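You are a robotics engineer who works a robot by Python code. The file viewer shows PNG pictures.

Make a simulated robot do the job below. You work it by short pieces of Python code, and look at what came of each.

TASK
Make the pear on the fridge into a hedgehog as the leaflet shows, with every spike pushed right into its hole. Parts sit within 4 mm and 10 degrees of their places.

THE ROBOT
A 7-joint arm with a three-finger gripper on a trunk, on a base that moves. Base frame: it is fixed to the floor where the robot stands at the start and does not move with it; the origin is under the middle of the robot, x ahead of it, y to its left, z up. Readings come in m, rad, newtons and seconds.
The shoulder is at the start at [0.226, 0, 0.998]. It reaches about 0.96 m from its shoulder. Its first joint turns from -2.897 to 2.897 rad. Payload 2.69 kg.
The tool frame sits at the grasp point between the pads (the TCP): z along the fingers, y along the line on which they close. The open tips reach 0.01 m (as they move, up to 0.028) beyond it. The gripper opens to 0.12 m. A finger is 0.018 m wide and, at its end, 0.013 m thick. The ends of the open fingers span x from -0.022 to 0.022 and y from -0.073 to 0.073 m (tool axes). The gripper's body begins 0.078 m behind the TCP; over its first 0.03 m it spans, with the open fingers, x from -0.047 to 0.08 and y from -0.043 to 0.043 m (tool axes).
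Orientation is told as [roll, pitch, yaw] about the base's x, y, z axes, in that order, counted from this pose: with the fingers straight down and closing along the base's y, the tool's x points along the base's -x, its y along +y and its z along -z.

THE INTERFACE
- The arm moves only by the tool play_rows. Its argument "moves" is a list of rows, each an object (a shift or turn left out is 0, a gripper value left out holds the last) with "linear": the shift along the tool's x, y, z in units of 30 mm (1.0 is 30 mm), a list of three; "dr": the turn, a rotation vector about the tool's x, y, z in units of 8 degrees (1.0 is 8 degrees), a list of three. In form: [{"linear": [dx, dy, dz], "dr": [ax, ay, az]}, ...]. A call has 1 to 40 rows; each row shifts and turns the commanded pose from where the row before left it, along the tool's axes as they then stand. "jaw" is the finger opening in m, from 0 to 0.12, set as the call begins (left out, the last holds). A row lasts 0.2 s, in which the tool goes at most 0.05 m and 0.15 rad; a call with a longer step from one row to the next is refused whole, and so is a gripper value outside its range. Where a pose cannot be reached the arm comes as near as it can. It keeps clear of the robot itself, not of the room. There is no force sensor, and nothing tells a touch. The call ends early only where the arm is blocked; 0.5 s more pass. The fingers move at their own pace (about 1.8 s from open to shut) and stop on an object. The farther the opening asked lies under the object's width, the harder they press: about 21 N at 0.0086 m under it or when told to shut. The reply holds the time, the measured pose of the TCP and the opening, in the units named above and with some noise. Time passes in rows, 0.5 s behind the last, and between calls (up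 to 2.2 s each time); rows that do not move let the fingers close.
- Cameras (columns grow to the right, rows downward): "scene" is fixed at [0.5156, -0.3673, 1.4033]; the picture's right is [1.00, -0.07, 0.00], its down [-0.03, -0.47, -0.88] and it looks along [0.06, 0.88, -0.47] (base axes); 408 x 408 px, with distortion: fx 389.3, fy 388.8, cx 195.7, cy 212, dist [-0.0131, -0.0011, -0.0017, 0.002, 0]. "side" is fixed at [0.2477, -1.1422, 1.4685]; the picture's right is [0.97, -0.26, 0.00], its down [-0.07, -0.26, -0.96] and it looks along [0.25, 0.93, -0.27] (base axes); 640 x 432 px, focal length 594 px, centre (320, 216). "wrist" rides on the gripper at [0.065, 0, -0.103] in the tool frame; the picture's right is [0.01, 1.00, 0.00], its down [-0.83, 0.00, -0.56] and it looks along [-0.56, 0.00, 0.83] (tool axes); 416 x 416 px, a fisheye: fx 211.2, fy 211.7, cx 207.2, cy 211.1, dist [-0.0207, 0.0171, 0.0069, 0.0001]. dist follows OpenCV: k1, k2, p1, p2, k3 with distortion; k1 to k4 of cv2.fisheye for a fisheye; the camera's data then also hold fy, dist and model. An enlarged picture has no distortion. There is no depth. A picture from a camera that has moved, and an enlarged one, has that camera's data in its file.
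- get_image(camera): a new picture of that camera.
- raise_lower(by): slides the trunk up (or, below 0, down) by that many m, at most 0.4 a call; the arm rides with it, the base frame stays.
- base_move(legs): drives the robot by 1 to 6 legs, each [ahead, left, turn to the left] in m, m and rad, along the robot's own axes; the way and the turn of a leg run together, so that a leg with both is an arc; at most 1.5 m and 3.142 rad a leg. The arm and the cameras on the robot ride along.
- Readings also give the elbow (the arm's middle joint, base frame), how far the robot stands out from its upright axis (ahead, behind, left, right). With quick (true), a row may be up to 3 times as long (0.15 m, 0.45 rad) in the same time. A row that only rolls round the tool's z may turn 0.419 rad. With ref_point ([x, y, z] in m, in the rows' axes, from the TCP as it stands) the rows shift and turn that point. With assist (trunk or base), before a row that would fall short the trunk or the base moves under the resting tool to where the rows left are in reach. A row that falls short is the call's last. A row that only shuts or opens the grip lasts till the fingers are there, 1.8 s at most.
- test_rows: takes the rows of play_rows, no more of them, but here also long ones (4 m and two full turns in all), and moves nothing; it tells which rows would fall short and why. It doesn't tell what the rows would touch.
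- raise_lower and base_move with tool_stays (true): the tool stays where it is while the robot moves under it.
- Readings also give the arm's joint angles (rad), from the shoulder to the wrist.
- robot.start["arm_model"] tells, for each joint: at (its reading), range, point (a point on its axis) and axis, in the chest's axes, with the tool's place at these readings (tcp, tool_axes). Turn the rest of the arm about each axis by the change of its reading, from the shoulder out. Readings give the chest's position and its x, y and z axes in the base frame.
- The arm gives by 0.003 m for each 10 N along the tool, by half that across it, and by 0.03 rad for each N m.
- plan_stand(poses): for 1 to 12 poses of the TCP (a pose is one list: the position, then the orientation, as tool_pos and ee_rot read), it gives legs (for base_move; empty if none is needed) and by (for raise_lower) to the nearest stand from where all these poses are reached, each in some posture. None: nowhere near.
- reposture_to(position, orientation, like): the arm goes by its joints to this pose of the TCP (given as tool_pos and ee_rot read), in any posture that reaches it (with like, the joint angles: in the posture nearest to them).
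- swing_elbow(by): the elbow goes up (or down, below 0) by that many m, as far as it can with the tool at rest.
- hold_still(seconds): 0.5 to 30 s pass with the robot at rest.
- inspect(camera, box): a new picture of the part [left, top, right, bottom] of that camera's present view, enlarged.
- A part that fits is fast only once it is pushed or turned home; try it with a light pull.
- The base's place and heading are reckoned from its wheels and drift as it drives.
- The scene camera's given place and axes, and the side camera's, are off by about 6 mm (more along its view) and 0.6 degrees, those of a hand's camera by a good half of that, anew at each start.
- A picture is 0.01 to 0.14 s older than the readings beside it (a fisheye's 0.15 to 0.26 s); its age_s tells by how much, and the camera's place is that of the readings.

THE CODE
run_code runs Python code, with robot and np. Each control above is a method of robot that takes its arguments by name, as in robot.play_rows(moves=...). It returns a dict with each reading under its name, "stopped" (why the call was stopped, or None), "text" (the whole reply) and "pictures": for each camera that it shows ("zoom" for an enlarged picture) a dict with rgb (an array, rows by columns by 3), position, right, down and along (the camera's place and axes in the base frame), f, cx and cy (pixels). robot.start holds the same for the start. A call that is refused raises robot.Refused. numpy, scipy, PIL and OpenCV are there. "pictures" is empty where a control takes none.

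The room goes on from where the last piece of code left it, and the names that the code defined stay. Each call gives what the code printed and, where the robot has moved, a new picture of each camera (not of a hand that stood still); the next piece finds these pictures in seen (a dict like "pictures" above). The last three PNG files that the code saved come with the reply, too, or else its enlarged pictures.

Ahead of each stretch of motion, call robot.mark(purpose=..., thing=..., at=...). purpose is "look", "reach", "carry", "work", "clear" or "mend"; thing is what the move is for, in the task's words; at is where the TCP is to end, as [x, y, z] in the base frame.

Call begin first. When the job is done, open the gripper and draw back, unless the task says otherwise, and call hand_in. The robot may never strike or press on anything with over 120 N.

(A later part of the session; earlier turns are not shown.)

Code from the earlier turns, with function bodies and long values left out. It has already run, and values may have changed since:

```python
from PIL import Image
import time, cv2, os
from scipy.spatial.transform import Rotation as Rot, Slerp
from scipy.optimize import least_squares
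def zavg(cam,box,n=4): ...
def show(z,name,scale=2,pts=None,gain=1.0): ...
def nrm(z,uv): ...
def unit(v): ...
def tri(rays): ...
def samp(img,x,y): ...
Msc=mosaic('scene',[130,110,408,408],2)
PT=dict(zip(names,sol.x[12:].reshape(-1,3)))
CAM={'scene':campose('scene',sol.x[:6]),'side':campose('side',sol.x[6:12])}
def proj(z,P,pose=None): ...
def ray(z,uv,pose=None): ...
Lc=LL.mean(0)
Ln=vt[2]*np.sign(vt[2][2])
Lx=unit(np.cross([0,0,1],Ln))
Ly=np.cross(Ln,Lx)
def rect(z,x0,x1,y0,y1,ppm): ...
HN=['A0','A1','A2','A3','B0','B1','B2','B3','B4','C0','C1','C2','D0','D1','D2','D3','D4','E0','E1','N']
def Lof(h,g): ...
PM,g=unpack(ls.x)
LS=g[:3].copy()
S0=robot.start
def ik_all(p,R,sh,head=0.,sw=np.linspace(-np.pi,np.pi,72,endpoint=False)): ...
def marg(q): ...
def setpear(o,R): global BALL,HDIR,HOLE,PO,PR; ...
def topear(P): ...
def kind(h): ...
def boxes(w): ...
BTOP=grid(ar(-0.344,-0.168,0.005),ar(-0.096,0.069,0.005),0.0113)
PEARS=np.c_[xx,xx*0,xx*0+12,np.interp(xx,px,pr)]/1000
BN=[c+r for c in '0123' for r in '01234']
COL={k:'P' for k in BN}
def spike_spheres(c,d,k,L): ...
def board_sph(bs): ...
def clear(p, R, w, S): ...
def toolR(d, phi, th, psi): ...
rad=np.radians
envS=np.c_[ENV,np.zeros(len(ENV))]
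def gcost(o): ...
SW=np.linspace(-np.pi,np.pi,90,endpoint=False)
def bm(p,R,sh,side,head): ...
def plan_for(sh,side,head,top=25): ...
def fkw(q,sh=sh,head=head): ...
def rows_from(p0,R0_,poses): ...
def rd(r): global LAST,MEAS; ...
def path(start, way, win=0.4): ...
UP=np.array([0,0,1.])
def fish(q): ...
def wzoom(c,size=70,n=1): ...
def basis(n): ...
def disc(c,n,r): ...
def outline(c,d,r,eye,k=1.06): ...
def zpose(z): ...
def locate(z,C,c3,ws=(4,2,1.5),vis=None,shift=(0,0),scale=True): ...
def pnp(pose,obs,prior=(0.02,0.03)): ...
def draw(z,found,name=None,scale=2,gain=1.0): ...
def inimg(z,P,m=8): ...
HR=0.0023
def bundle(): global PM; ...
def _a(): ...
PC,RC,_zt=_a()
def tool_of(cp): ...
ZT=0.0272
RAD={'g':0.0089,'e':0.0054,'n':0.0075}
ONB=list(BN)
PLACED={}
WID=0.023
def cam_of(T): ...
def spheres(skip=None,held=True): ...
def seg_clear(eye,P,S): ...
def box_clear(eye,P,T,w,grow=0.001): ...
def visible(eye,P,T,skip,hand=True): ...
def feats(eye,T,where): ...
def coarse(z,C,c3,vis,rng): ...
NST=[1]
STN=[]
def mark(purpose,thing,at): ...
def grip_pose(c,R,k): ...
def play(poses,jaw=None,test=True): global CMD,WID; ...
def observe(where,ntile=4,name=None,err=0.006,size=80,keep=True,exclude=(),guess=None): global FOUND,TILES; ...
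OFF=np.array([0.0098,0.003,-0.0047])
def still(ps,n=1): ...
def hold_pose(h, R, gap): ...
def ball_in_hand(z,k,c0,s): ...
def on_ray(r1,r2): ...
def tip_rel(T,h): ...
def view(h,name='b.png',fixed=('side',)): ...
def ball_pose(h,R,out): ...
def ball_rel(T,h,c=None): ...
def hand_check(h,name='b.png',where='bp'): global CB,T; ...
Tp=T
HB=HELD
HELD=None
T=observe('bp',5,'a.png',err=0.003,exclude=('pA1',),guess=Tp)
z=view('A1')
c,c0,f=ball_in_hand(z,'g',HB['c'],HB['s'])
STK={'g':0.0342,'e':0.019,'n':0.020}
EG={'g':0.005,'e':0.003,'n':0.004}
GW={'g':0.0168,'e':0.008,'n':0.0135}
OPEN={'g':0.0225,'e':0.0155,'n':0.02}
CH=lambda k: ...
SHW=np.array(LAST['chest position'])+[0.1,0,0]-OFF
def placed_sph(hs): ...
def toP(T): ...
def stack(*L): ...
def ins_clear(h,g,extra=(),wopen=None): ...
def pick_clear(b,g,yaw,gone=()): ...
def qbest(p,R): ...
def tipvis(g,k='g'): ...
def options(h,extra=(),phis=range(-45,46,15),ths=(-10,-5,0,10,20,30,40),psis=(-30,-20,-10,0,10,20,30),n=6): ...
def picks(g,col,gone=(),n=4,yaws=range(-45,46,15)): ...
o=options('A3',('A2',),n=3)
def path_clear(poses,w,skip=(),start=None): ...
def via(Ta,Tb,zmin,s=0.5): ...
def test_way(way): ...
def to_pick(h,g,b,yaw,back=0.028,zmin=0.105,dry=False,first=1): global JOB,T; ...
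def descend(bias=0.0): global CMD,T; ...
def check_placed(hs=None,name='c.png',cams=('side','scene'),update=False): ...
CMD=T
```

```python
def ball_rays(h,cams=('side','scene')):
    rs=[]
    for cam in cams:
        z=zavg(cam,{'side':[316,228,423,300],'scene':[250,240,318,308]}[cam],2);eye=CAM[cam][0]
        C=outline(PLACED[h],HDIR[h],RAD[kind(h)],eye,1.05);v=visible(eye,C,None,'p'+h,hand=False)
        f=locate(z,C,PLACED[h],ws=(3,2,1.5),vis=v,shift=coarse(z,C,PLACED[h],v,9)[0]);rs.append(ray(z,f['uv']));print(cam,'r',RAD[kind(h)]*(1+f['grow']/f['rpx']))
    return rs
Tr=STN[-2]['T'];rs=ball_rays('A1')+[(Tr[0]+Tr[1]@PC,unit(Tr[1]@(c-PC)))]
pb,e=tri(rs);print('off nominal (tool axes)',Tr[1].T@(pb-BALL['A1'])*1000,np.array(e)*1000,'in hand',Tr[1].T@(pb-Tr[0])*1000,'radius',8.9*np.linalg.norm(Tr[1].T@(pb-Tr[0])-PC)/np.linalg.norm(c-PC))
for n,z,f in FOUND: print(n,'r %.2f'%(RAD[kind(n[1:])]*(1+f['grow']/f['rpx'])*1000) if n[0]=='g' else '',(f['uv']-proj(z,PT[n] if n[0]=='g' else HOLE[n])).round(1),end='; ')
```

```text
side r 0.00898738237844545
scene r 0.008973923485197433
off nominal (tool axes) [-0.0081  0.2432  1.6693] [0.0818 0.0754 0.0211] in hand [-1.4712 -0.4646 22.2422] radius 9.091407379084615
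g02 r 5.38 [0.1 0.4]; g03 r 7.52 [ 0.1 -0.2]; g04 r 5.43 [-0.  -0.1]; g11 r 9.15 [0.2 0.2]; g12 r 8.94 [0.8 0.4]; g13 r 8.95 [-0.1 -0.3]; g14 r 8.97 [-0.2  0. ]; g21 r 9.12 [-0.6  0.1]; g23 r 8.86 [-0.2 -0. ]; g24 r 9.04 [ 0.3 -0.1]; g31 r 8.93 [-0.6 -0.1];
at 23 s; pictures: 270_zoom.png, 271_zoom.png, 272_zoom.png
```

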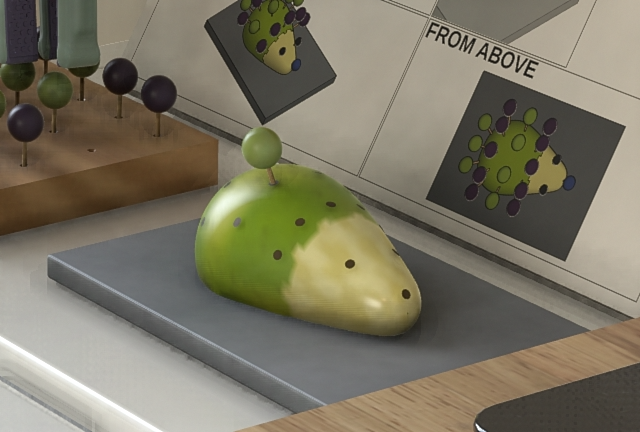

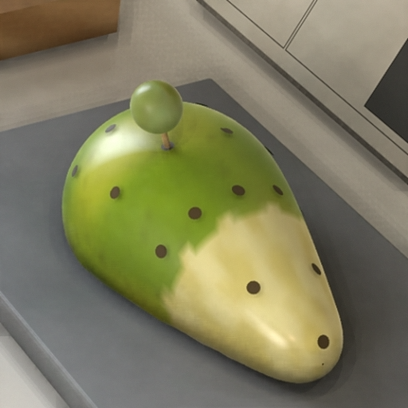

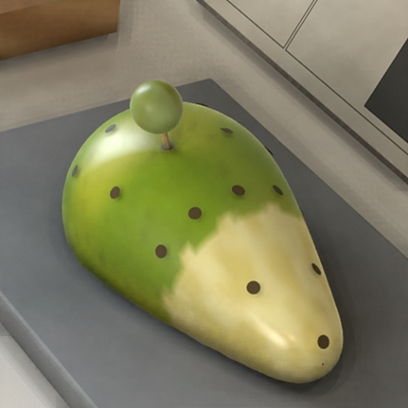

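```python
PLACED['A1']=pb;LS=np.array([18.3,8.0,10.4]);setpear(PO,PR)
_cp=cam_of(T);PC=PC+[0.00075,0,-0.0014];T=tool_of(_cp);OFF=OFF+np.array([-0.0007,-0.0002,-0.0014]);RAD['g']=0.009;STK['g']=0.033
descend(bias=0.0004)
show(wzoom((212,190),80),'b.png',1.3,gain=1.4);
```

```text
t=24.9 rows 8 meas-cmd mm [-0.5 -0.4 -0.4] deg [-0.   -0.01 -0.17] w 0.0229 q [-0.21  1.82 -1.61  1.19 -1.33  1.82 -2.06] chest 1.0298 
seen 6 rms 0.70 worst g23 1.5 sd [0.09 0.06 0.25] | off cmd mm [-0.93  0.06 -2.11] deg [0.16 0.07 0.05] | base-model [ 8.8  2.3 -4.4]
berry in hand [ 0.22 -0.47 20.29] aim [ 0.   0.4 22.2]
at 25 s; pictures: scene, wrist, side, b.png
```

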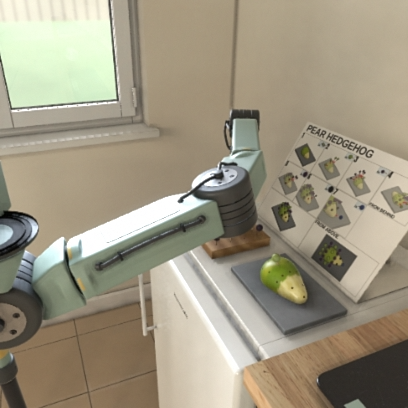

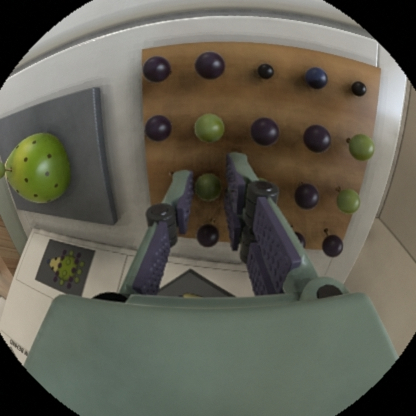

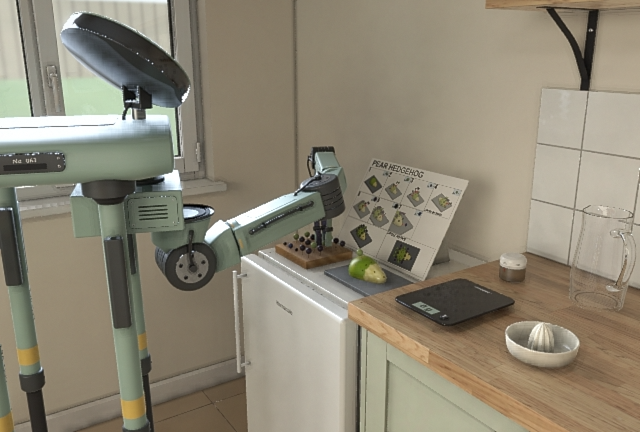

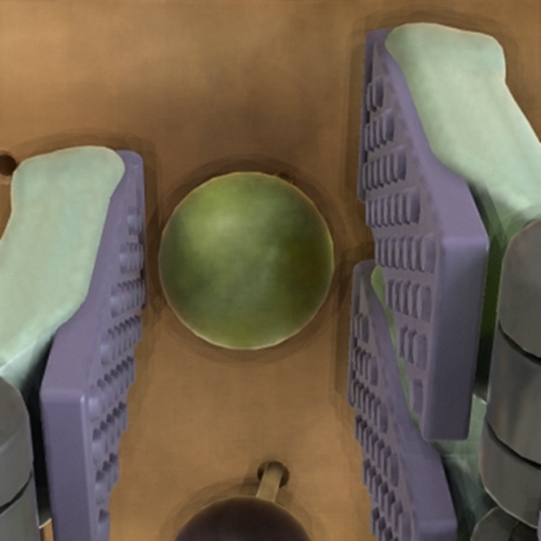

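```python
def carry(gap=0.013,zmin=0.125,under=0.0053,lift=0.05,extra=None):
    global CMD,T,HELD
    k,h,b=JOB['k'],JOB['h'],JOB['b'];CMD=T
    HELD=dict(k=k,b=b,c=np.r_[CH(k)[:2],(T[1].T@(PT['g'+b]-T[0]))[2]],s=T[1].T@-UP);ONB.remove(b);Ri=JOB['Ri'];p0,R=CMD
    P=(hold_pose(h,Ri,gap),Ri);Q=(P[0]+HDIR[h]*0.016,Ri);U=(p0+UP*lift,R)
    way=[(p0+UP*0.016,R,0.04),U+(0.15,)]+[via(U,Q,zmin,s)+(0.22,) for s in(extra or(0.55,))]+[Q+(0.18,),P+(0.05,)]
    ps=[CMD]*3+still(path(CMD,way),2);cl=path_clear(ps,GW[k]);print('way: fingers %.1f body %.1f spike %.1f'%(cl[12:,0].min(),cl[:,1].min(),cl[14:,2].min()))
    if not(cl[12:,0].min()>2 and cl[:,1].min()>8 and cl[14:,2].min()>4): ONB.append(b);HELD=None;raise RuntimeError('way too tight '+str(cl.round(0).tolist()))
    mark('carry',JOB['name'],ball_pose(h,Ri,0));play(ps,jaw=GW[k]-under)
    measure_held();T=observe('bp',5,None);tip_rel(T,h)
def stick_sil(c,s,k,r=0.00115,cone=0.004):
    L=STK[k];u=np.r_[np.linspace(RAD[k],L-cone,24),np.linspace(L-cone*0.9,L-cone*0.1,8)];P=c+s*u[:,None];n=unit(np.cross(s,P-PC));rr=r*np.clip((L-u)/cone,0,1)
    return np.vstack([P+n*rr[:,None],P-n*rr[:,None]]),np.r_[u,u]>L-cone
def measure_held(name='b.png',rng=9,tip_px=None):
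    global WH
    k=HELD['k'];I=(np.zeros(3),np.eye(3));u=fish((HELD['c']+HELD['s']*STK[k]*0.5-PC)@RC);z=wzoom(u,70,2);z['pose']=(PC,RC);WH=z
    cs,c,f=ball_in_hand(z,k,HELD['c'],HELD['s']);s0=HELD['s'];a=unit(np.cross([0,1,0],s0));b=np.cross(s0,a)
    g=cv2.GaussianBlur(z['rgb'],(0,0),1.0);gx,gy=cv2.Sobel(g,cv2.CV_32F,1,0)/8,cv2.Sobel(g,cv2.CV_32F,0,1)/8
    def geo(x):
        s=unit(s0+a*x[0]+b*x[1]);P,cn=stick_sil(c,s,k);v=seg_clear(PC,P,np.array([np.r_[c,RAD[k]+0.0006]]))&box_clear(PC,P,I,WID,0.0003)
        uv=proj(z,P).reshape(2,-1,2);t=np.zeros_like(uv);t[:,:24]=(uv[:,23]-uv[:,0])[:,None];t[:,24:]=(uv[:,-1]-uv[:,24])[:,None];n=unit(np.stack([t[...,1],-t[...,0]],-1)).reshape(-1,2)
        return s,uv.reshape(-1,2),n,v,cn
    def score(x):
        s,uv,n,v,cn=geo(x)
        if (v&cn).sum()<6: return 0
        X=samp(gx,*uv.T);Y=samp(gy,*uv.T);e=np.sqrt(np.maximum(np.linalg.norm(X*n[:,:1]+Y*n[:,1:],axis=1)-np.linalg.norm(X*n[:,1:]-Y*n[:,:1],axis=1),0))
        return e[v&cn].mean()+(e[v&~cn].mean() if (v&~cn).any() else 0)
    if tip_px is None:
        G=[(i,j) for i in rad(np.arange(-rng,rng+.1,0.5)) for j in rad(np.arange(-rng,rng+.1,0.5))];x=np.array(max(G,key=score))
        G=[x+(i,j) for i in rad(np.arange(-.5,.51,0.1)) for j in rad(np.arange(-.5,.51,0.1))];x=max(G,key=score)
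    else: x=least_squares(lambda x:proj(z,c+geo(x)[0]*STK[k])-tip_px,[0,0]).x
    s,uv,n,v,cn=geo(x);print('held: berry',(c*1000).round(2),'by size',(cs*1000).round(1),'fit %.2f'%f['inl'],'stick turned deg',np.degrees(x).round(1),'score %.1f'%score(x))
    HELD['c'],HELD['s']=c,s;im=draw(z,{'':f},None,1.6,1.3)
    for q in uv[v]: cv2.circle(im,tuple(np.round((q*1.6-0.5)*16).astype(int)),12,(255,0,0),-1,cv2.LINE_AA,4)
    Image.fromarray(im).save(name)
carry()
```

```text
way: fingers 16.7 body 21.4 spike 13.2
t=29.5 rows 20 meas-cmd mm [1.9 0.9 4.7] deg [-0.35 -0.3  -0.28] w 0.0166 q [ 0.58  1.94 -1.45  2.48 -2.06  1.66 -1.26] chest 1.03 
held: berry [ 0.    0.42 20.8 ] by size [ 0.5  0.4 19.9] fit 0.46 stick turned deg [ 1.7 -0.2] score 7.2
seen 6 rms 0.62 worst g30 1.0 sd [0.26 0.09 0.23] | off cmd mm [ 0.16 -0.06  1.75] deg [-0.55 -0.35 -0.34] | base-model [10.5  1.2 -3.3]
A0 point: out 13.58, aside (tool x,y) [-0.14 -0.51] angle 2.6
at 30 s; pictures: scene, wrist, side, b.png
```

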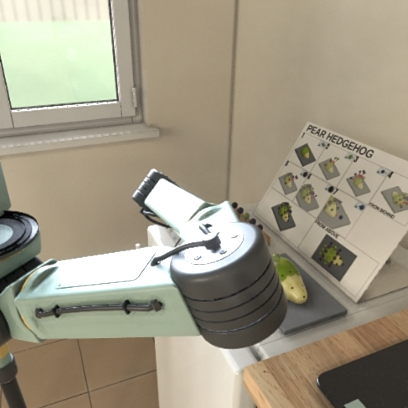

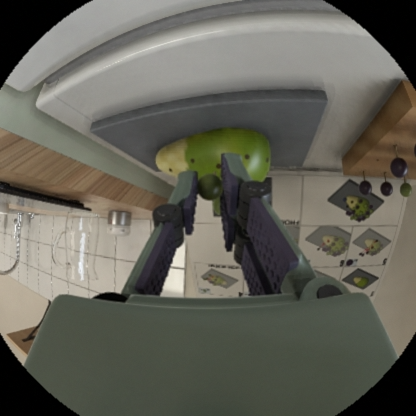

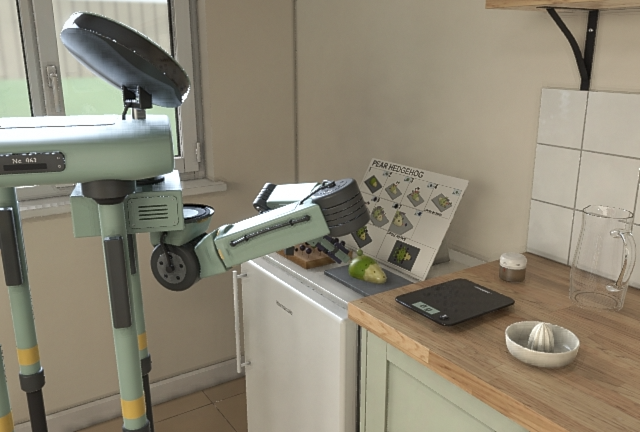

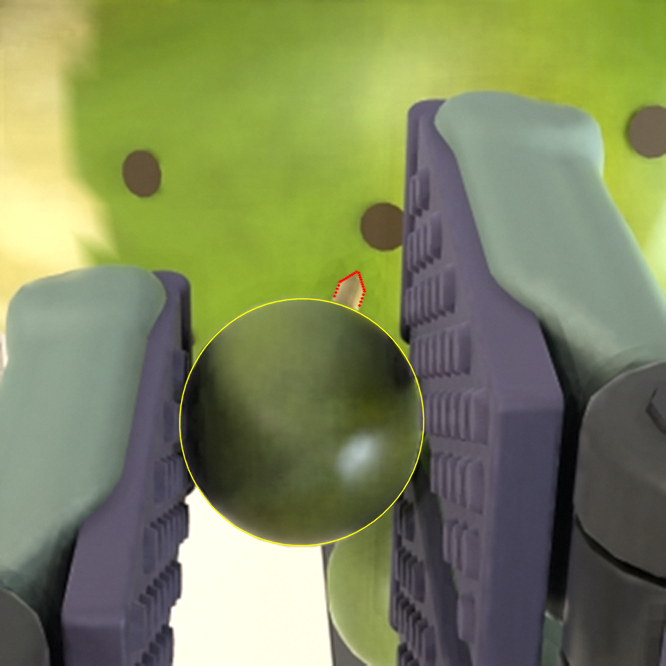

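```python
def fixed_crop(cam,P,pts=(),half=70,sc=3):
    b=S0['pictures'][cam];u=proj(dict(b,cam=cam),P);tw,th=(68,68) if cam=='scene' else(107,72)
    zz=zavg(cam,[int(u[0]-tw/2),int(u[1]-th/2),int(u[0]-tw/2)+tw,int(u[1]-th/2)+th],1);uv=proj(zz,P).astype(int)-half
    zz=dict(zz,rgb=zz['rgb'][uv[1]:uv[1]+2*half,uv[0]:uv[0]+2*half],cx=zz['cx']-uv[0],cy=zz['cy']-uv[1]);im=show(zz,None,sc,gain=1.15)
    for q in pts: cv2.circle(im,tuple(np.round((proj(zz,q)*sc-0.5)*16).astype(int)),24,(255,0,0),-1,cv2.LINE_AA,4)
    return im
def view(h,name='b.png',fixed=('side',),pts=()):
    H_=HELD or HB;z=wzoom(fish((H_['c']+H_['s']*0.012-PC)@RC),70,1);im=show(z,None,1.25,gain=1.3)
    Image.fromarray(np.hstack([im]+[fixed_crop(c,HOLE[h]+HDIR[h]*0.008,pts,65,4) for c in fixed])).save(name);return z
def aligned(R,h):
    s=R@HELD['s'];ax=np.cross(s,-HDIR[h]);a=np.arcsin(np.linalg.norm(ax));return Rot.from_rotvec(unit(ax)*a).as_matrix()@R if a>rad(1.0) else R
def align(gap=0.003,fixed=('side',)):
    global CMD,T
    h=JOB['h'];CMD=T;R=aligned(T[1],h);g0=(T[0]+T[1]@(HELD['c']+HELD['s']*STK[HELD['k']])-HOLE[h])@HDIR[h]
    play(still(path(CMD,[(hold_pose(h,R,gap+(g0-gap)*0.45),R,0.02,0.15),(hold_pose(h,R,gap),R,0.02)]),2))
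    T=observe('bp',5,None,err=0.003);tip_rel(T,h);view(h,fixed=fixed,pts=[T[0]+T[1]@(HELD['c']+HELD['s']*STK[HELD['k']])])
def hand_check(h,name='b.png',fixed=('side',)):
    global T,CB
    T=observe('bp',5,None,err=0.004,exclude=(h,));z=view(h,name,fixed);c,c0,f=ball_in_hand(z,HELD['k'],HELD['c'],HELD['s']);CB=c0;print('in hand',(c0*1000).round(2),'was',(HELD['c']*1000).round(2));ball_rel(T,h,c0)
def push(over=0.002,gain=0.8,fixed=('side',)):
    global CMD
    h=JOB['h'];R=T[1];g0=(T[0]+R@(HELD['c']+HELD['s']*STK[HELD['k']])-HOLE[h])@HDIR[h];e=(T[0]-hold_pose(h,R,g0))*(1-gain);CMD=T
    mark('work',JOB['name'],ball_pose(h,R,0))
    play(still(path(CMD,[(hold_pose(h,R,min(0.0005,g0-0.001))+e,R,0.01),(ball_pose(h,R,-over)+e,R,0.02)]),2));hand_check(h,fixed=fixed)
def pull(d=0.004,fixed=('side',)):
    h=JOB['h'];play(still(path(CMD,[(CMD[0]+HDIR[h]*d,CMD[1],0.02)],0.2),1));hand_check(h,'c.png',fixed)
align()
```

```text
t=31.0 rows 7 meas-cmd mm [ 1.2 -1.9  2. ] deg [0.12 0.03 0.04] w 0.0166 q [ 0.58  1.93 -1.51  2.5  -2.14  1.64 -1.23] chest 1.03 
seen 3 rms 0.01 worst D0 0.0 sd [0.35 0.33 0.35] | off cmd mm [-0.11 -0.4  -1.1 ] deg [-0.29 -0.17 -0.13] | base-model [ 8.   0.9 -3.1]
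A0 point: out 2.68, aside (tool x,y) [ 1.26 -0.13] angle 0.3
at 31 s; pictures: scene, wrist, side, b.png
```

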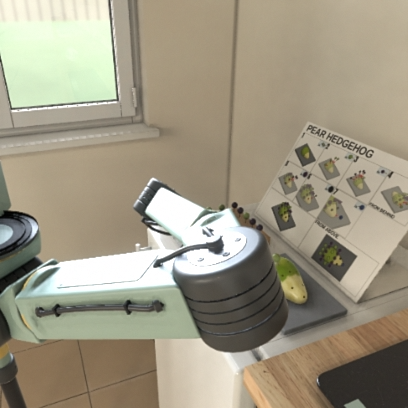

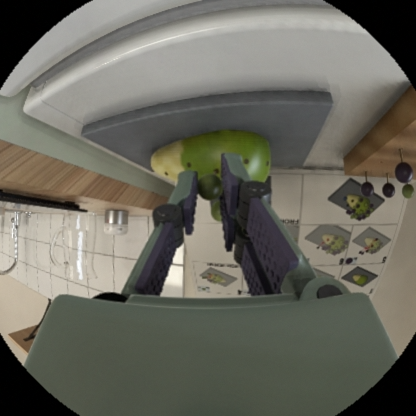

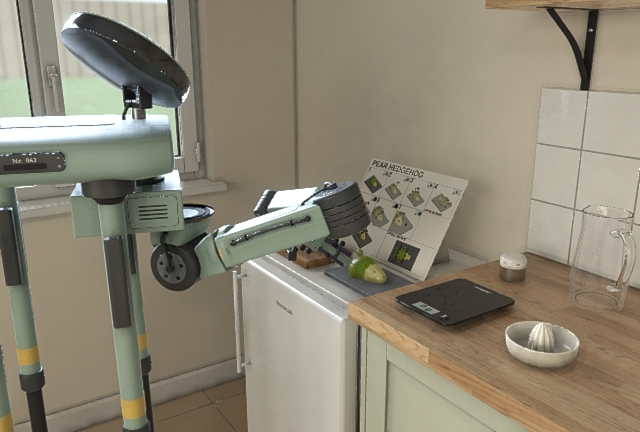

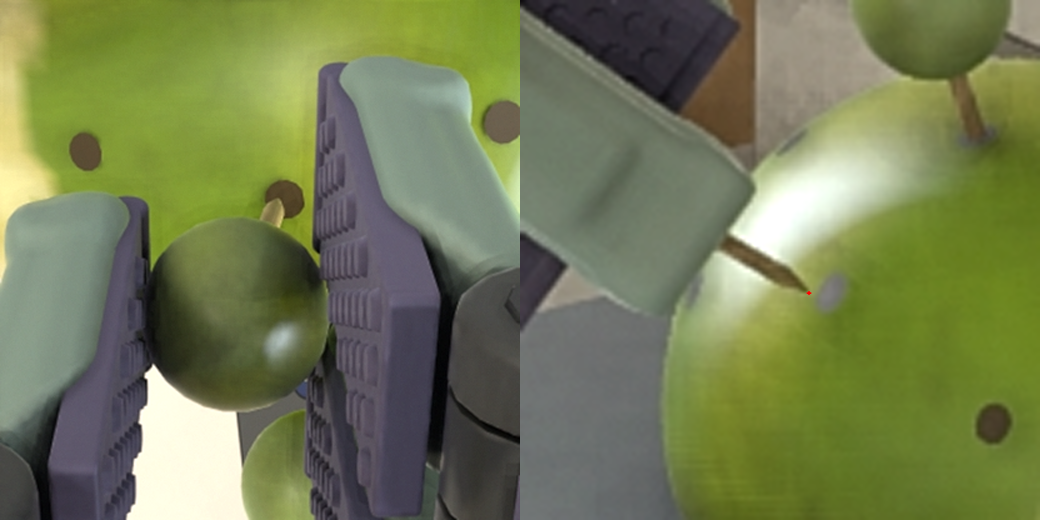

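```python
push()
```

```text
t=33.1 rows 10 meas-cmd mm [ 1.1 -1.1  3.5] deg [0.77 0.51 0.55] w 0.0166 q [ 0.58  1.92 -1.55  2.47 -2.2   1.6  -1.25] chest 1.0301 
seen 2 rms 0.00 worst E0 0.0 sd [0.83 0.92 0.65] | off cmd mm [-0.44 -0.51  1.05] deg [ 0.06  0.24 -0.06] | base-model [ 9.   1.2 -3.7]
in hand [ 0.    0.48 21.27] was [ 0.    0.42 20.8 ]
A0 berry: out of place -1.41, aside (tool x,y) [-0.22  0.37]
at 33 s; pictures: scene, wrist, side, b.png
```

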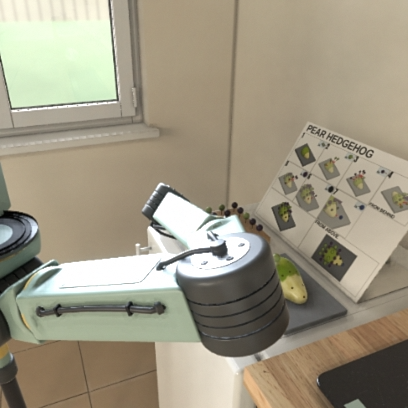

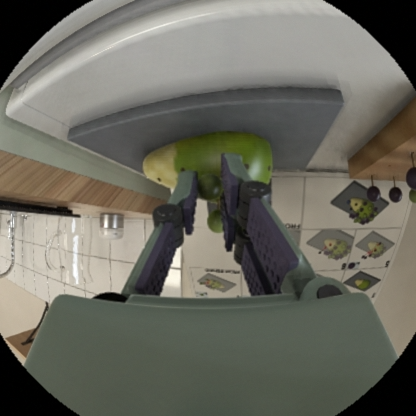

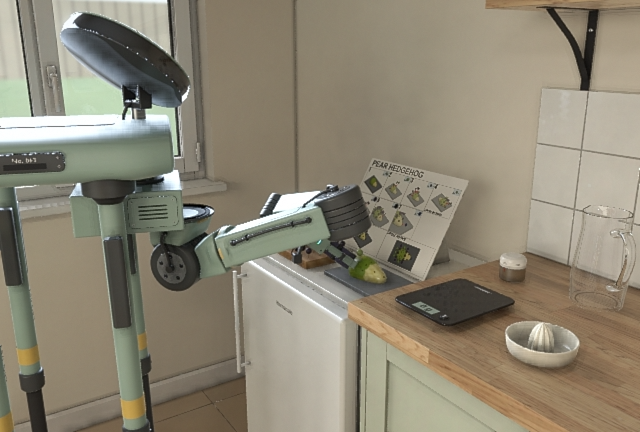

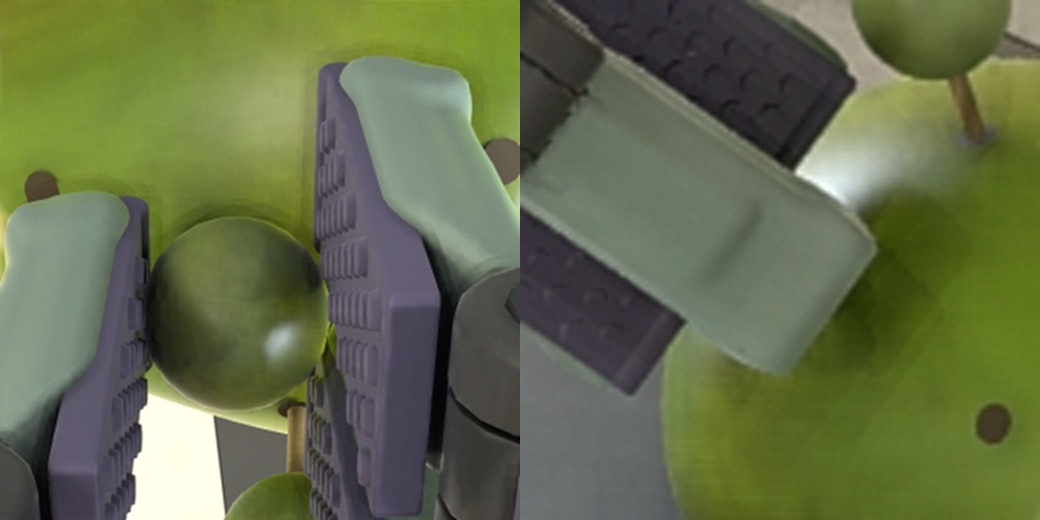

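```python
PPM=3000;LX0,LY1=-0.22,0.14
def _tex():
    a=rect(Msc,LX0,0.205,-0.166,LY1,PPM);g=cv2.cvtColor(a,cv2.COLOR_RGB2GRAY);valid=cv2.erode((g>3).astype(np.uint8),np.ones((9,9)))
    return g,valid
TEX,TVAL=_tex()
def hpn(g,s=1.2): return (cv2.GaussianBlur(g,(0,0),s)/(cv2.GaussianBlur(g,(0,0),10)+15)).astype(np.float32)
TEXH=hpn(TEX);PH=30
def _lf():
    ev=cv2.cornerMinEigenVal(TEXH,2*PH-15);m=cv2.erode(TVAL,np.ones((2*PH+1,2*PH+1)));m[:PH+14]=0;m[-PH-14:]=0;m[:,:PH+10]=0;m[:,-PH-14:]=0;ev=ev*m;out=[]
    while len(out)<110:
        y,x=np.unravel_index(ev.argmax(),ev.shape)
        if ev[y,x]<=0: break
        out.append((x,y,ev[y,x]));ev[max(y-55,0):y+55,max(x-55,0):x+55]=0
    return [o for o in out if o[2]>0.04*out[3][2]]
LF=_lf();print(len(LF))
LSH=np.zeros(3)  # correction of the leaflet's plane: offset and two slopes, along the scene camera's rays
def lpt(x,y):
    x=np.asarray(x,float);y=np.asarray(y,float);a=LX0+x/PPM;b=LY1-y/PPM;P=Lc+a[...,None]*Lx+b[...,None]*Ly;d=unit(P-CAM_S)
    return P+d*((LSH[0]+LSH[1]*a+LSH[2]*b)/(d@Ln))[...,None]
CAM_S=CAM['scene'][0].copy()
def lmatch(z,i,rng):
    x,y,_=LF[i];r=int(rng*PPM)+2;xs=np.arange(x-PH-r,x+PH+r)+0.5;ys=np.arange(y-PH-r,y+PH+r)+0.5;uv=(proj(z,lpt(*np.meshgrid(xs,ys)))-0.5).astype(np.float32)
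    if 'gray' not in z: z['gray']=cv2.cvtColor(z['rgb'].astype(np.float32),cv2.COLOR_RGB2GRAY)
    I=hpn(cv2.remap(z['gray'],uv[...,0],uv[...,1],cv2.INTER_CUBIC,borderMode=cv2.BORDER_REPLICATE),1.0);M=cv2.matchTemplate(I,TEXH[y-PH:y+PH,x-PH:x+PH],cv2.TM_CCOEFF_NORMED)
    j,k=np.unravel_index(M.argmax(),M.shape)
    if not(0<j<M.shape[0]-1 and 0<k<M.shape[1]-1): return None
    sub=lambda a,b,c:0.5*(a-c)/(a-2*b+c)
    uv=proj(z,lpt(x+k-r+sub(*M[j,k-1:k+2]),y+j-r+sub(*M[j-1:j+2,k])));return dict(uv=uv,inl=M[j,k])
def feats(eye,T,where):
    F={}
    for b in BN:
        if b in ONB: F['g'+b]=(PT['g'+b],outline(PT['g'+b],UP,RAD[kind(b)],eye,1.05))
        else:
            c=np.r_[PT['g'+b][:2],BZ]
            if unit(eye-c)[2]>0.5: F['h'+b]=(c,disc(c,UP,0.0019))
    for h in HN:
        if h in PLACED: F['p'+h]=(PLACED[h],outline(PLACED[h],HDIR[h],RAD[kind(h)],eye,1.05))
        elif unit(eye-HOLE[h])@HDIR[h]>0.33: F[h]=(HOLE[h],disc(HOLE[h],HDIR[h],HR))
    sq=np.array([(a,b) for a in np.linspace(-1,1,5) for b in np.linspace(-1,1,5)])*PH
    for i,(x,y,_) in enumerate(LF):
        c=lpt(x,y)
        if unit(eye-c)@Ln>0.3: F['l%d'%i]=(c,lpt(x+sq[:,0],y+sq[:,1]))
    out={}
    for n,(c,C) in F.items():
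        v=visible(eye,C,T,n)
        if v.mean()>(0.99 if n[0]=='l' else 0.7 if n in HN or n[0]=='h' else 0.55): out[n]=(c,C,v)
    return out
BZ=PO[2]+0.0113
def box_clear(eye,P,T,w,grow=0.001):
    c,hs=boxes(w);c,hs=c[:7].copy(),hs[:7]+grow;hs[6,2]-=0.008
    c=np.vstack([c[:5],c[6:],[[0,-0.03,-0.07],[0,0.03,-0.07]]]);hs=np.vstack([hs[:5],hs[6:],[[0.012,0.018,0.02],[0.025,0.018,0.02]]])
    o=T[1].T@(eye-T[0]);d=(P-eye)@T[1];inv=1/np.where(np.abs(d)<1e-9,1e-9,d)
    a=(c-hs-o)[None]*inv[:,None];b=(c+hs-o)[None]*inv[:,None];t0=np.minimum(a,b).max(2);t1=np.maximum(a,b).min(2)
    return ~((t0<t1)&(t0<1)&(t1>0)).any(1)
def observe(where='bp',ntile=6,name=None,err=0.006,size=80,keep=True,exclude=(),guess=None):
    global TILES,FOUND
    T=guess or CMD;cp=cam_of(T);FE=lambda cp:{n:f for n,f in feats(cp[0],tool_of(cp),where).items() if n not in exclude}
    F=FE(cp);px={n:fish((f[1]-cp[0])@cp[1]) for n,f in F.items()};tipW=T[0]+T[1][:,2]*0.03
    left={n for n in F if np.linalg.norm(px[n].mean(0)-208)<172 and px[n][:,1].max()<290};tiles=[]
    bb={n:(px[n].min(0),px[n].max(0)) for n in F};wt={n:(0.35 if n[0]=='l' else 1)/np.linalg.norm(F[n][0]-cp[0])**2/(1+(np.linalg.norm(px[n].mean(0)-208)/110)**2) for n in F}
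    while left and len(tiles)<ntile+1:
        ns=list(left);G=np.array([(x,y) for x in range(46,372,3) for y in range(46,290,3)]);d=np.array([np.maximum(G-bb[n][0],bb[n][1]-G).max(1) for n in ns]);ins=d<size/2-4
        s=(ins*np.array([wt[n] for n in ns])[:,None]*(1-d*1e-3)).sum(0);i=s.argmax()
        if s[i]==0: break
        z=wzoom(G[i],size);z['pose']=cp;tiles.append(z);left-={n for n,a in zip(ns,ins[:,i]) if a}
    def assign(F):
        A={}
        for n,(c,C,v) in F.items():
            if (c-cp[0])@cp[1][:,2]<0.02 or fish((C-cp[0])@cp[1])[:,1].max()>292: continue
            m=[min(uv.min(),416-uv.max()) for uv in(proj(z,C[v]) for z in tiles)];i=int(np.argmax(m))
            if m[i]>3: A[n]=tiles[i]
        return A
    for rg in(err,0.0015):
        ob=[]
        for n,z in assign(F).items():
            c,C,v=F[n]
            if n[0]=='l':
                f=lmatch(z,int(n[1:]),rg*1.6)
                if f and f['inl']>0.65: ob.append((c,nrm(z,f['uv']),2.5/z['f']))
            else: sh_,sc=coarse(z,C,c,v,min(int(rg*z['f']/np.linalg.norm(c-cp[0]))+2,45));ob.append((c,nrm(z,proj(z,c)+sh_),1.5/z['f']))
        cp,r=pnp(cp,ob,(0.003,0.008));e=np.linalg.norm(r.fun[:-6].reshape(-1,2),axis=1);cp,r=pnp(cp,[o for o,a in zip(ob,e) if a<max(2.5,2*np.median(e))],(0.004,0.01))
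        for z in tiles: z['pose']=cp
        F=FE(cp)
    for it in range(2):
        ob=[];rec=[]
        for n,z in assign(F).items():
            c,C,v=F[n];D=np.linalg.norm(c-cp[0])
            if n[0]=='l':
                f=lmatch(z,int(n[1:]),0.002)
                if f is None or f['inl']<0.75: continue
                f['C']=proj(z,C[[0,4,24,20]])+f['uv']-proj(z,c);sg=0.4+LSIG*z['f']/D
            else:
                f=locate(z,C,c,ws=(3,2,1.5) if it==0 else (2,1.5),vis=v)
                if f is None or f['inl']<0.45 or f['cond']<0.1: continue
                sg=0.2/f['inl']+{'p':0.0002 if n[1:] in SURE else 0.0008,'h':0.0002,'g':0.00012}.get(n[0],0.00007)*z['f']/D
            ob.append((c,nrm(z,f['uv']),sg/z['f']));rec.append((n,z,f))
        cp,r=pnp(cp,ob,(0.01,0.02))
        for z in tiles: z['pose']=cp
        F=FE(cp)
    T=tool_of(cp);cov=np.linalg.inv(r.jac.T@r.jac);e=np.linalg.norm(r.fun[:-6].reshape(-1,2),axis=1)
    tipW=T[0]+T[1][:,2]*0.025;J=np.c_[np.eye(3),np.array([np.cross(cp[1][:,i],tipW-cp[0]) for i in range(3)]).T]
    print('seen %d+%dl rms %.2f worst %s %.1f'%(sum(n[0]!='l' for n,_,_ in rec),sum(n[0]=='l' for n,_,_ in rec),np.sqrt((e**2).mean()),rec[int(e.argmax())][0],e.max()),'sd',(np.sqrt(np.diag(J@cov@J.T))*1000).round(2),'| off cmd',((tipW-CMD[0]-CMD[1][:,2]*0.025)@PR*1000).round(2),'deg',np.degrees(Rot.from_matrix(T[1]@CMD[1].T).as_rotvec()@PR).round(2),'| base-model',((MEAS[0]-T[0])*1000).round(1))
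    NST[0]+=1;sid='w%d'%NST[0];STN.append(dict(id=sid,T=T,cp=cp,cmd=CMD,meas=MEAS,t=LAST['time'],obs=[(n,o[1],o[2]) for (n,_,_),o in zip(rec,ob)]))
    if name:
        ims=[draw(z,{n:f for n,zz,f in rec if zz is z},None,0.75) for z in tiles];Image.fromarray(np.hstack(ims[:5])).save(name)
    TILES=tiles;FOUND=rec
    return T
SURE={'A1'};LSIG=0.0004
T=observe('bp',6,'a.png',err=0.003,exclude=('A0',),guess=T);ball_rel(T,'A0',CB)
print([(n,(f['uv']-proj(z,lpt(*LF[int(n[1:])][:2]))).round(1).tolist()) for n,z,f in FOUND if n[0]=='l'])
```

```text
98
seen 4+15l rms 0.55 worst g30 1.4 sd [0.19 0.09 0.11] | off cmd [-0.01 -1.14  1.  ] deg [0.51 0.51 0.53] | base-model [ 9.5  2.1 -3.5]
A0 berry: out of place -0.95, aside (tool x,y) [ 0.14 -0.18]
[('l19', [0.8, 0.2]), ('l24', [0.1, 0.1]), ('l31', [0.0, 0.1]), ('l35', [0.2, 0.0]), ('l47', [-0.2, 0.2]), ('l48', [-0.0, 0.1]), ('l51', [0.3, -0.1]), ('l58', [0.3, 0.0]), ('l59', [0.7, 0.2]), ('l61', [-0.3, 0.3]), ('l63', [-0.4, 0.3]), ('l65', [0.2, -0.1]), ('l73', [-0.4, 0.3]), ('l86', [1.2, -0.4]), ('l92', [-0.5, 0.2])]
at 33 s; pictures: a.png
```

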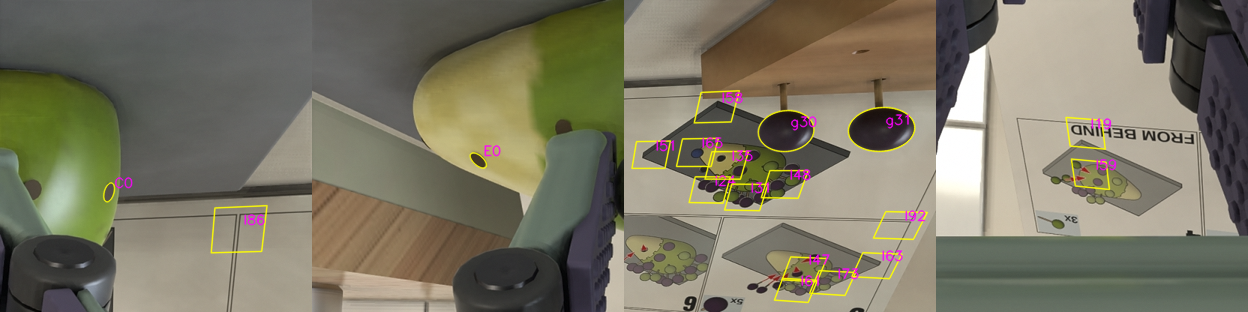

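```python
pull(0.004)
```

```text
t=33.8 rows 3 meas-cmd mm [1.4 0.6 2.8] deg [0.73 0.56 0.59] w 0.0166 q [ 0.58  1.92 -1.55  2.47 -2.19  1.6  -1.25] chest 1.03 
seen 4+14l rms 0.54 worst g30 1.3 sd [0.19 0.09 0.11] | off cmd [ 0.3   2.03 -1.27] deg [0.51 0.6  0.59] | base-model [ 8.2  1.7 -1.9]
in hand [ 0.    0.49 21.26] was [ 0.    0.42 20.8 ]
A0 berry: out of place -0.86, aside (tool x,y) [ 0.13 -0.2 ]
at 34 s; pictures: scene, wrist, side, c.png
```

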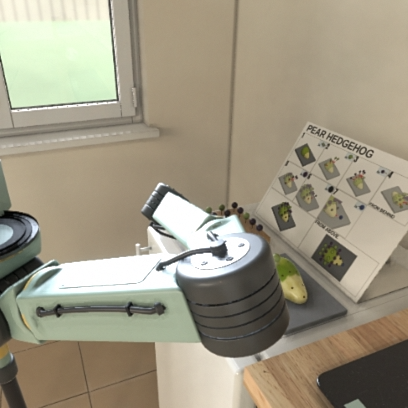

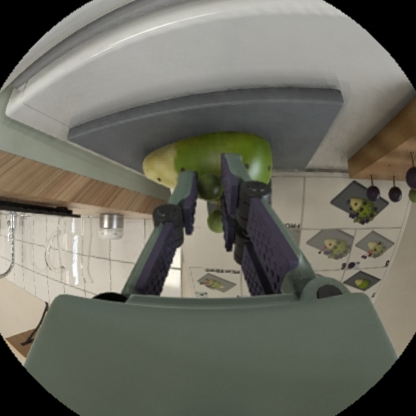

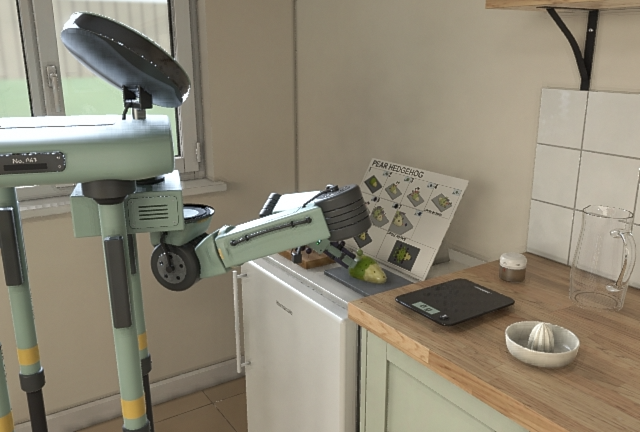

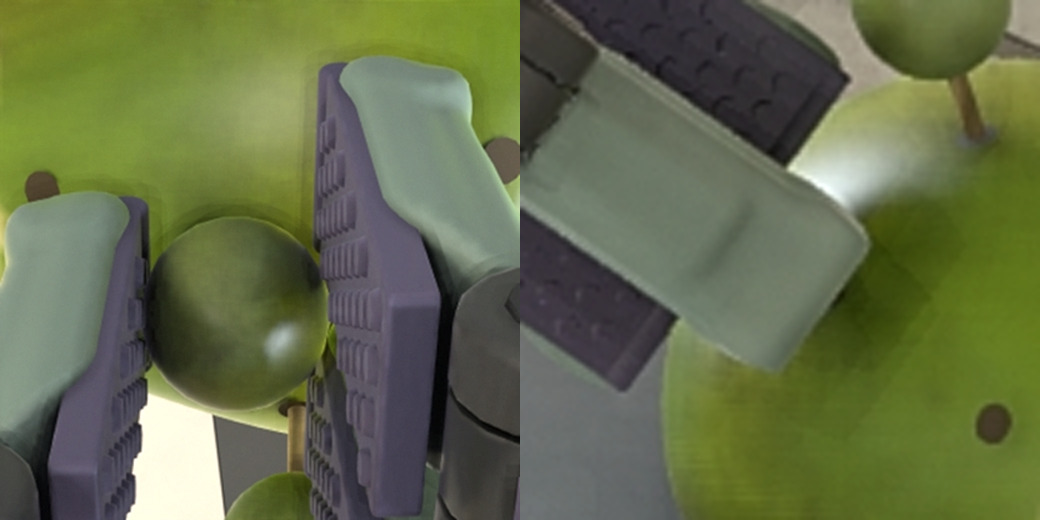

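```python
rd(robot.hold_still(seconds=0.5));hand_check('A0','c.png');print(((MEAS[0]-OFF-CMD[0])@PR*1000).round(1))
```

```text
seen 4+14l rms 0.55 worst g30 1.4 sd [0.2  0.09 0.11] | off cmd [ 0.13  1.12 -0.7 ] deg [0.54 0.49 0.41] | base-model [ 9.1  1.8 -2.4]
in hand [ 0.    0.47 21.23] was [ 0.    0.42 20.8 ]
A0 berry: out of place 0.25, aside (tool x,y) [ 0.22 -0.11]
[1.3 0.6 2.8]
at 34 s; pictures: scene, wrist, side, c.png
```

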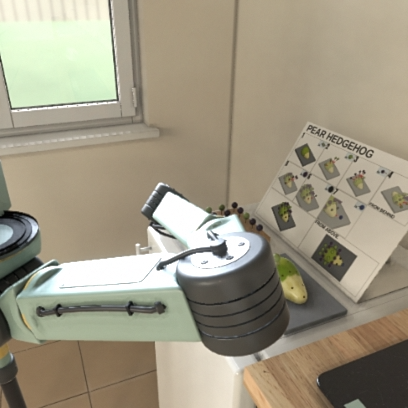

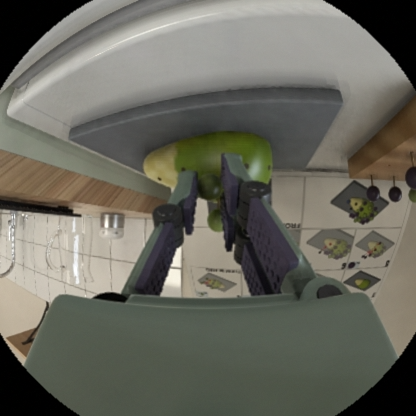

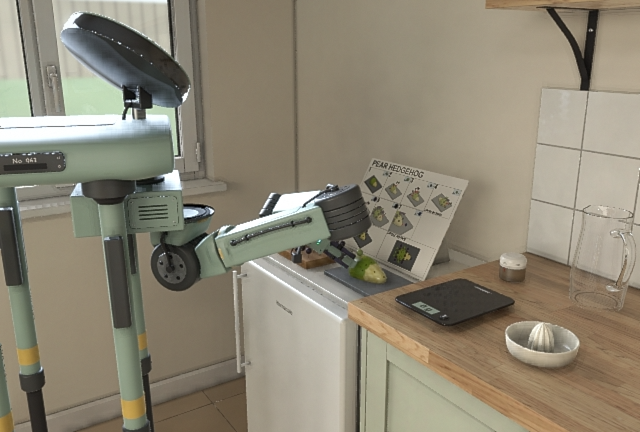

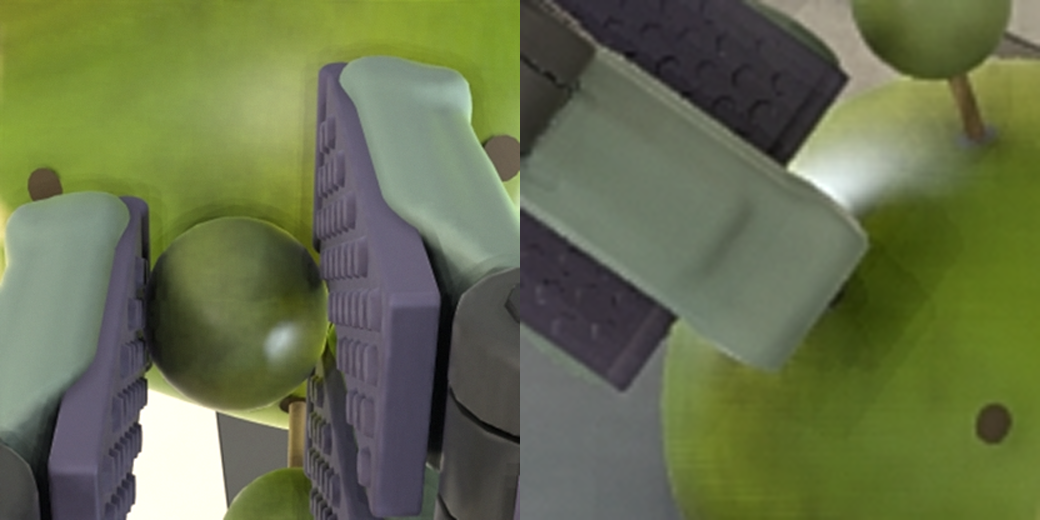

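```python
def release(fixed=('side',)):
    global T,HB,HELD
    h=JOB['h'];k=JOB['k'];mark('clear',JOB['name'],CMD[0]-CMD[1][:,2]*0.028);Tp=T;cb=T[0]+T[1]@CB
    play([CMD]*3,jaw=JOB.get('open',OPEN[k]));HB=HELD;HELD=None;PLACED[h]=cb
    T=observe('bp',6,None,err=0.003,exclude=('p'+h,),guess=Tp);d=(T[0]+T[1]@CB)-cb
    z=view(h,'c.png',fixed);c,c0,f=ball_in_hand(z,k,T[1].T@(cb-T[0]),HB['s']);o=T[0]+T[1]@PC;u=unit(T[1]@(c-PC))
    pa=on_ray((HOLE[h],HDIR[h]),(o,u));PLACED[h]=o+u*((pa-o)@u)
    print('hand sprang out %.2f mm, aside'%(d@HDIR[h]*1000),(T[1].T@(d-HDIR[h]*(d@HDIR[h]))*1000)[:2].round(2),'| berry if on axis: out of place %.2f, miss %.2f'%((pa-BALL[h])@HDIR[h]*1000,np.linalg.norm(pa-PLACED[h])*1000),'moved in picture',((PLACED[h]-cb-u*((PLACED[h]-cb)@u))@T[1]*1000).round(2))
release()
```

```text
t=35.3 rows 3 meas-cmd mm [ 1.2 -0.6  2.6] deg [0.7  0.46 0.4 ] w 0.0228 q [ 0.58  1.92 -1.55  2.47 -2.19  1.61 -1.25] chest 1.03 
seen 5+16l rms 0.63 worst g30 1.2 sd [0.2  0.09 0.11] | off cmd [-0.32  0.15  0.27] deg [0.54 0.5  0.42] | base-model [ 9.   1.4 -3.6]
hand sprang out 1.38 mm, aside [-0.17  0.37] | berry if on axis: out of place 0.18, miss 0.14 moved in picture [-0.11 -0.01 -0.06]
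at 35 s; pictures: scene, wrist, side, c.png
```

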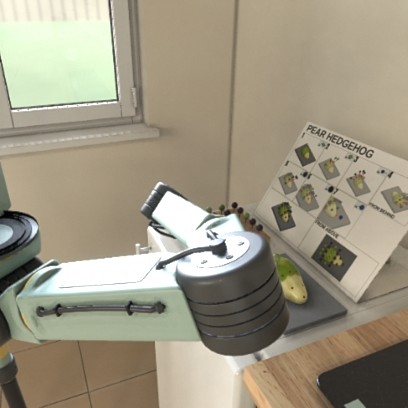

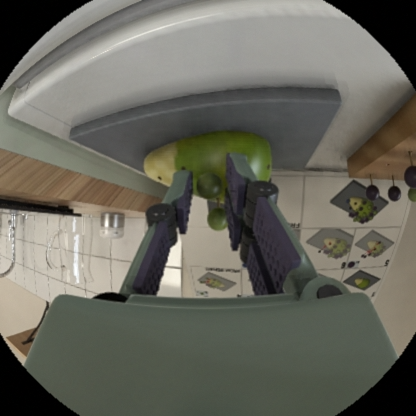

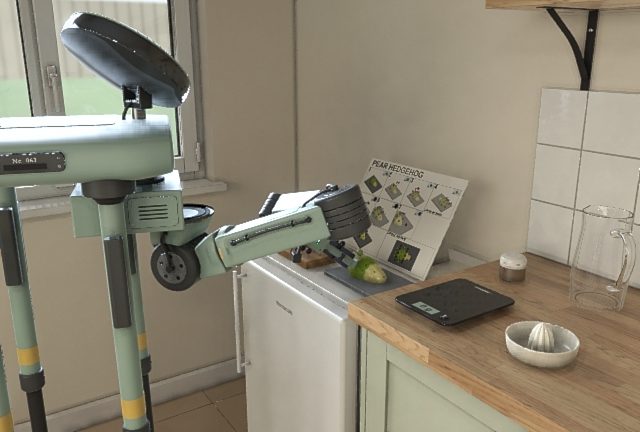

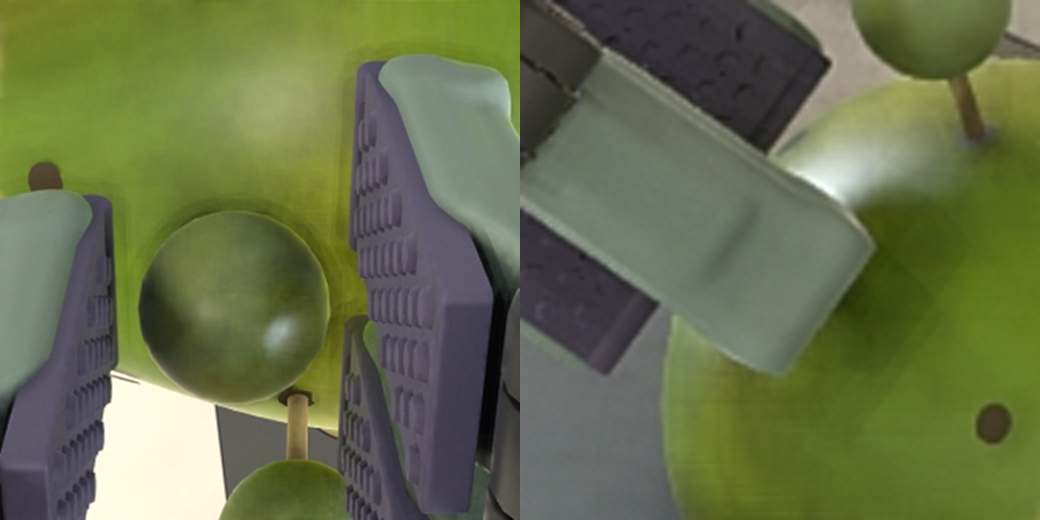

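```python
def still(ps,n=1): return ps+[ps[-1]]*3
def descend(bias=0.0):
    global CMD,T
    k=JOB['k'];assert STN[-1]['obs'] and len(STN[-1]['obs'])>=5
    CMD=T;R=T[1];pg=PT['g'+JOB['b']]-R@(CH(k)+[0,bias,0])
    play(still(path(CMD,[(pg-R[:,2]*0.013,R,0.04),(pg,R,0.03)])))
    T=observe('bp',5,None,err=0.003);c=T[1].T@(PT['g'+JOB['b']]-T[0]);print('berry in hand',(c*1000).round(2),'aim',CH(k)*1000)
    return np.abs(c-CH(k))*1000
def ok_grip(e): assert e[0]<1.6 and e[1]<1.4 and e[2]<2.2,'berry not centred'
def ok_aim():
    h=JOB['h'];v=T[0]+T[1]@(HELD['c']+HELD['s']*STK[HELD['k']])-HOLE[h];a=v@HDIR[h];assert np.linalg.norm(v-a*HDIR[h])<0.0015 and a>0.001,'not on the axis'
CMD=T
to_pick('A2',(0,10,0),'22',0,first=0)
check_placed(name='a.png')
ok_grip(descend(0.0004));carry()
```

```text
way: fingers 6.5 body 32.4
t=38.4 rows 15 meas-cmd mm [-0.5  2.1  1.6] deg [ 0.37 -0.11 -0.37] w 0.0228 q [-0.1   1.81 -1.47  1.49 -1.52  1.64 -1.87] chest 1.0321 
seen 11+0l rms 0.65 worst g32 1.0 sd [0.1  0.11 0.16] | off cmd [-0.74  1.4   0.03] deg [-0.06 -0.41 -0.28] | base-model [ 9.9  2.6 -4.5]
side A1 off nominal in picture mm [-0. -0.] fit 0.83
side A0 off nominal in picture mm [-0.6 -0.3] fit 0.81
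scene A1 off nominal in picture mm [-0.1 -0.1] fit 0.81
scene A0 off nominal in picture mm [-0.7 -0.1] fit 0.92
t=40.3 rows 9 meas-cmd mm [ 1.4 -2.3  3.2] deg [ 0.44  0.3  -0.09] w 0.0228 q [-0.09  1.78 -1.49  1.51 -1.54  1.62 -1.86] chest 1.0321 
seen 9+0l rms 0.54 worst g22 1.2 sd [0.08 0.06 0.15] | off cmd [ 0.85 -1.34  0.1 ] deg [0.25 0.29 0.12] | base-model [ 8.4  2.2 -3. ]
berry in hand [-1.31  1.67 22.54] aim [ 0.   0.4 22.2]
way: fingers 20.2 body 25.2 spike 13.1
t=44.7 rows 19 meas-cmd mm [-0.1 -1.9  2. ] deg [-0.04  0.04 -0.15] w 0.0174 q [ 0.24  1.89 -1.5   1.3  -1.23  1.88 -2.37] chest 1.0302 
held: berry [ 0.    0.09 20.24] by size [-1.   0.1 22.1] fit 0.56 stick turned deg [0.5 3.6] score 11.3
seen 18+3l rms 1.93 worst h22 4.4 sd [0.18 0.08 0.19] | off cmd [ 0.06 -0.65 -0.05] deg [ 0.24 -0.23  0.02] | base-model [ 8.   2.5 -4.1]
A2 point: out 15.06, aside (tool x,y) [1.15 1.6 ] angle 3.5
at 45 s; pictures: scene, wrist, side, a.png, b.png
```

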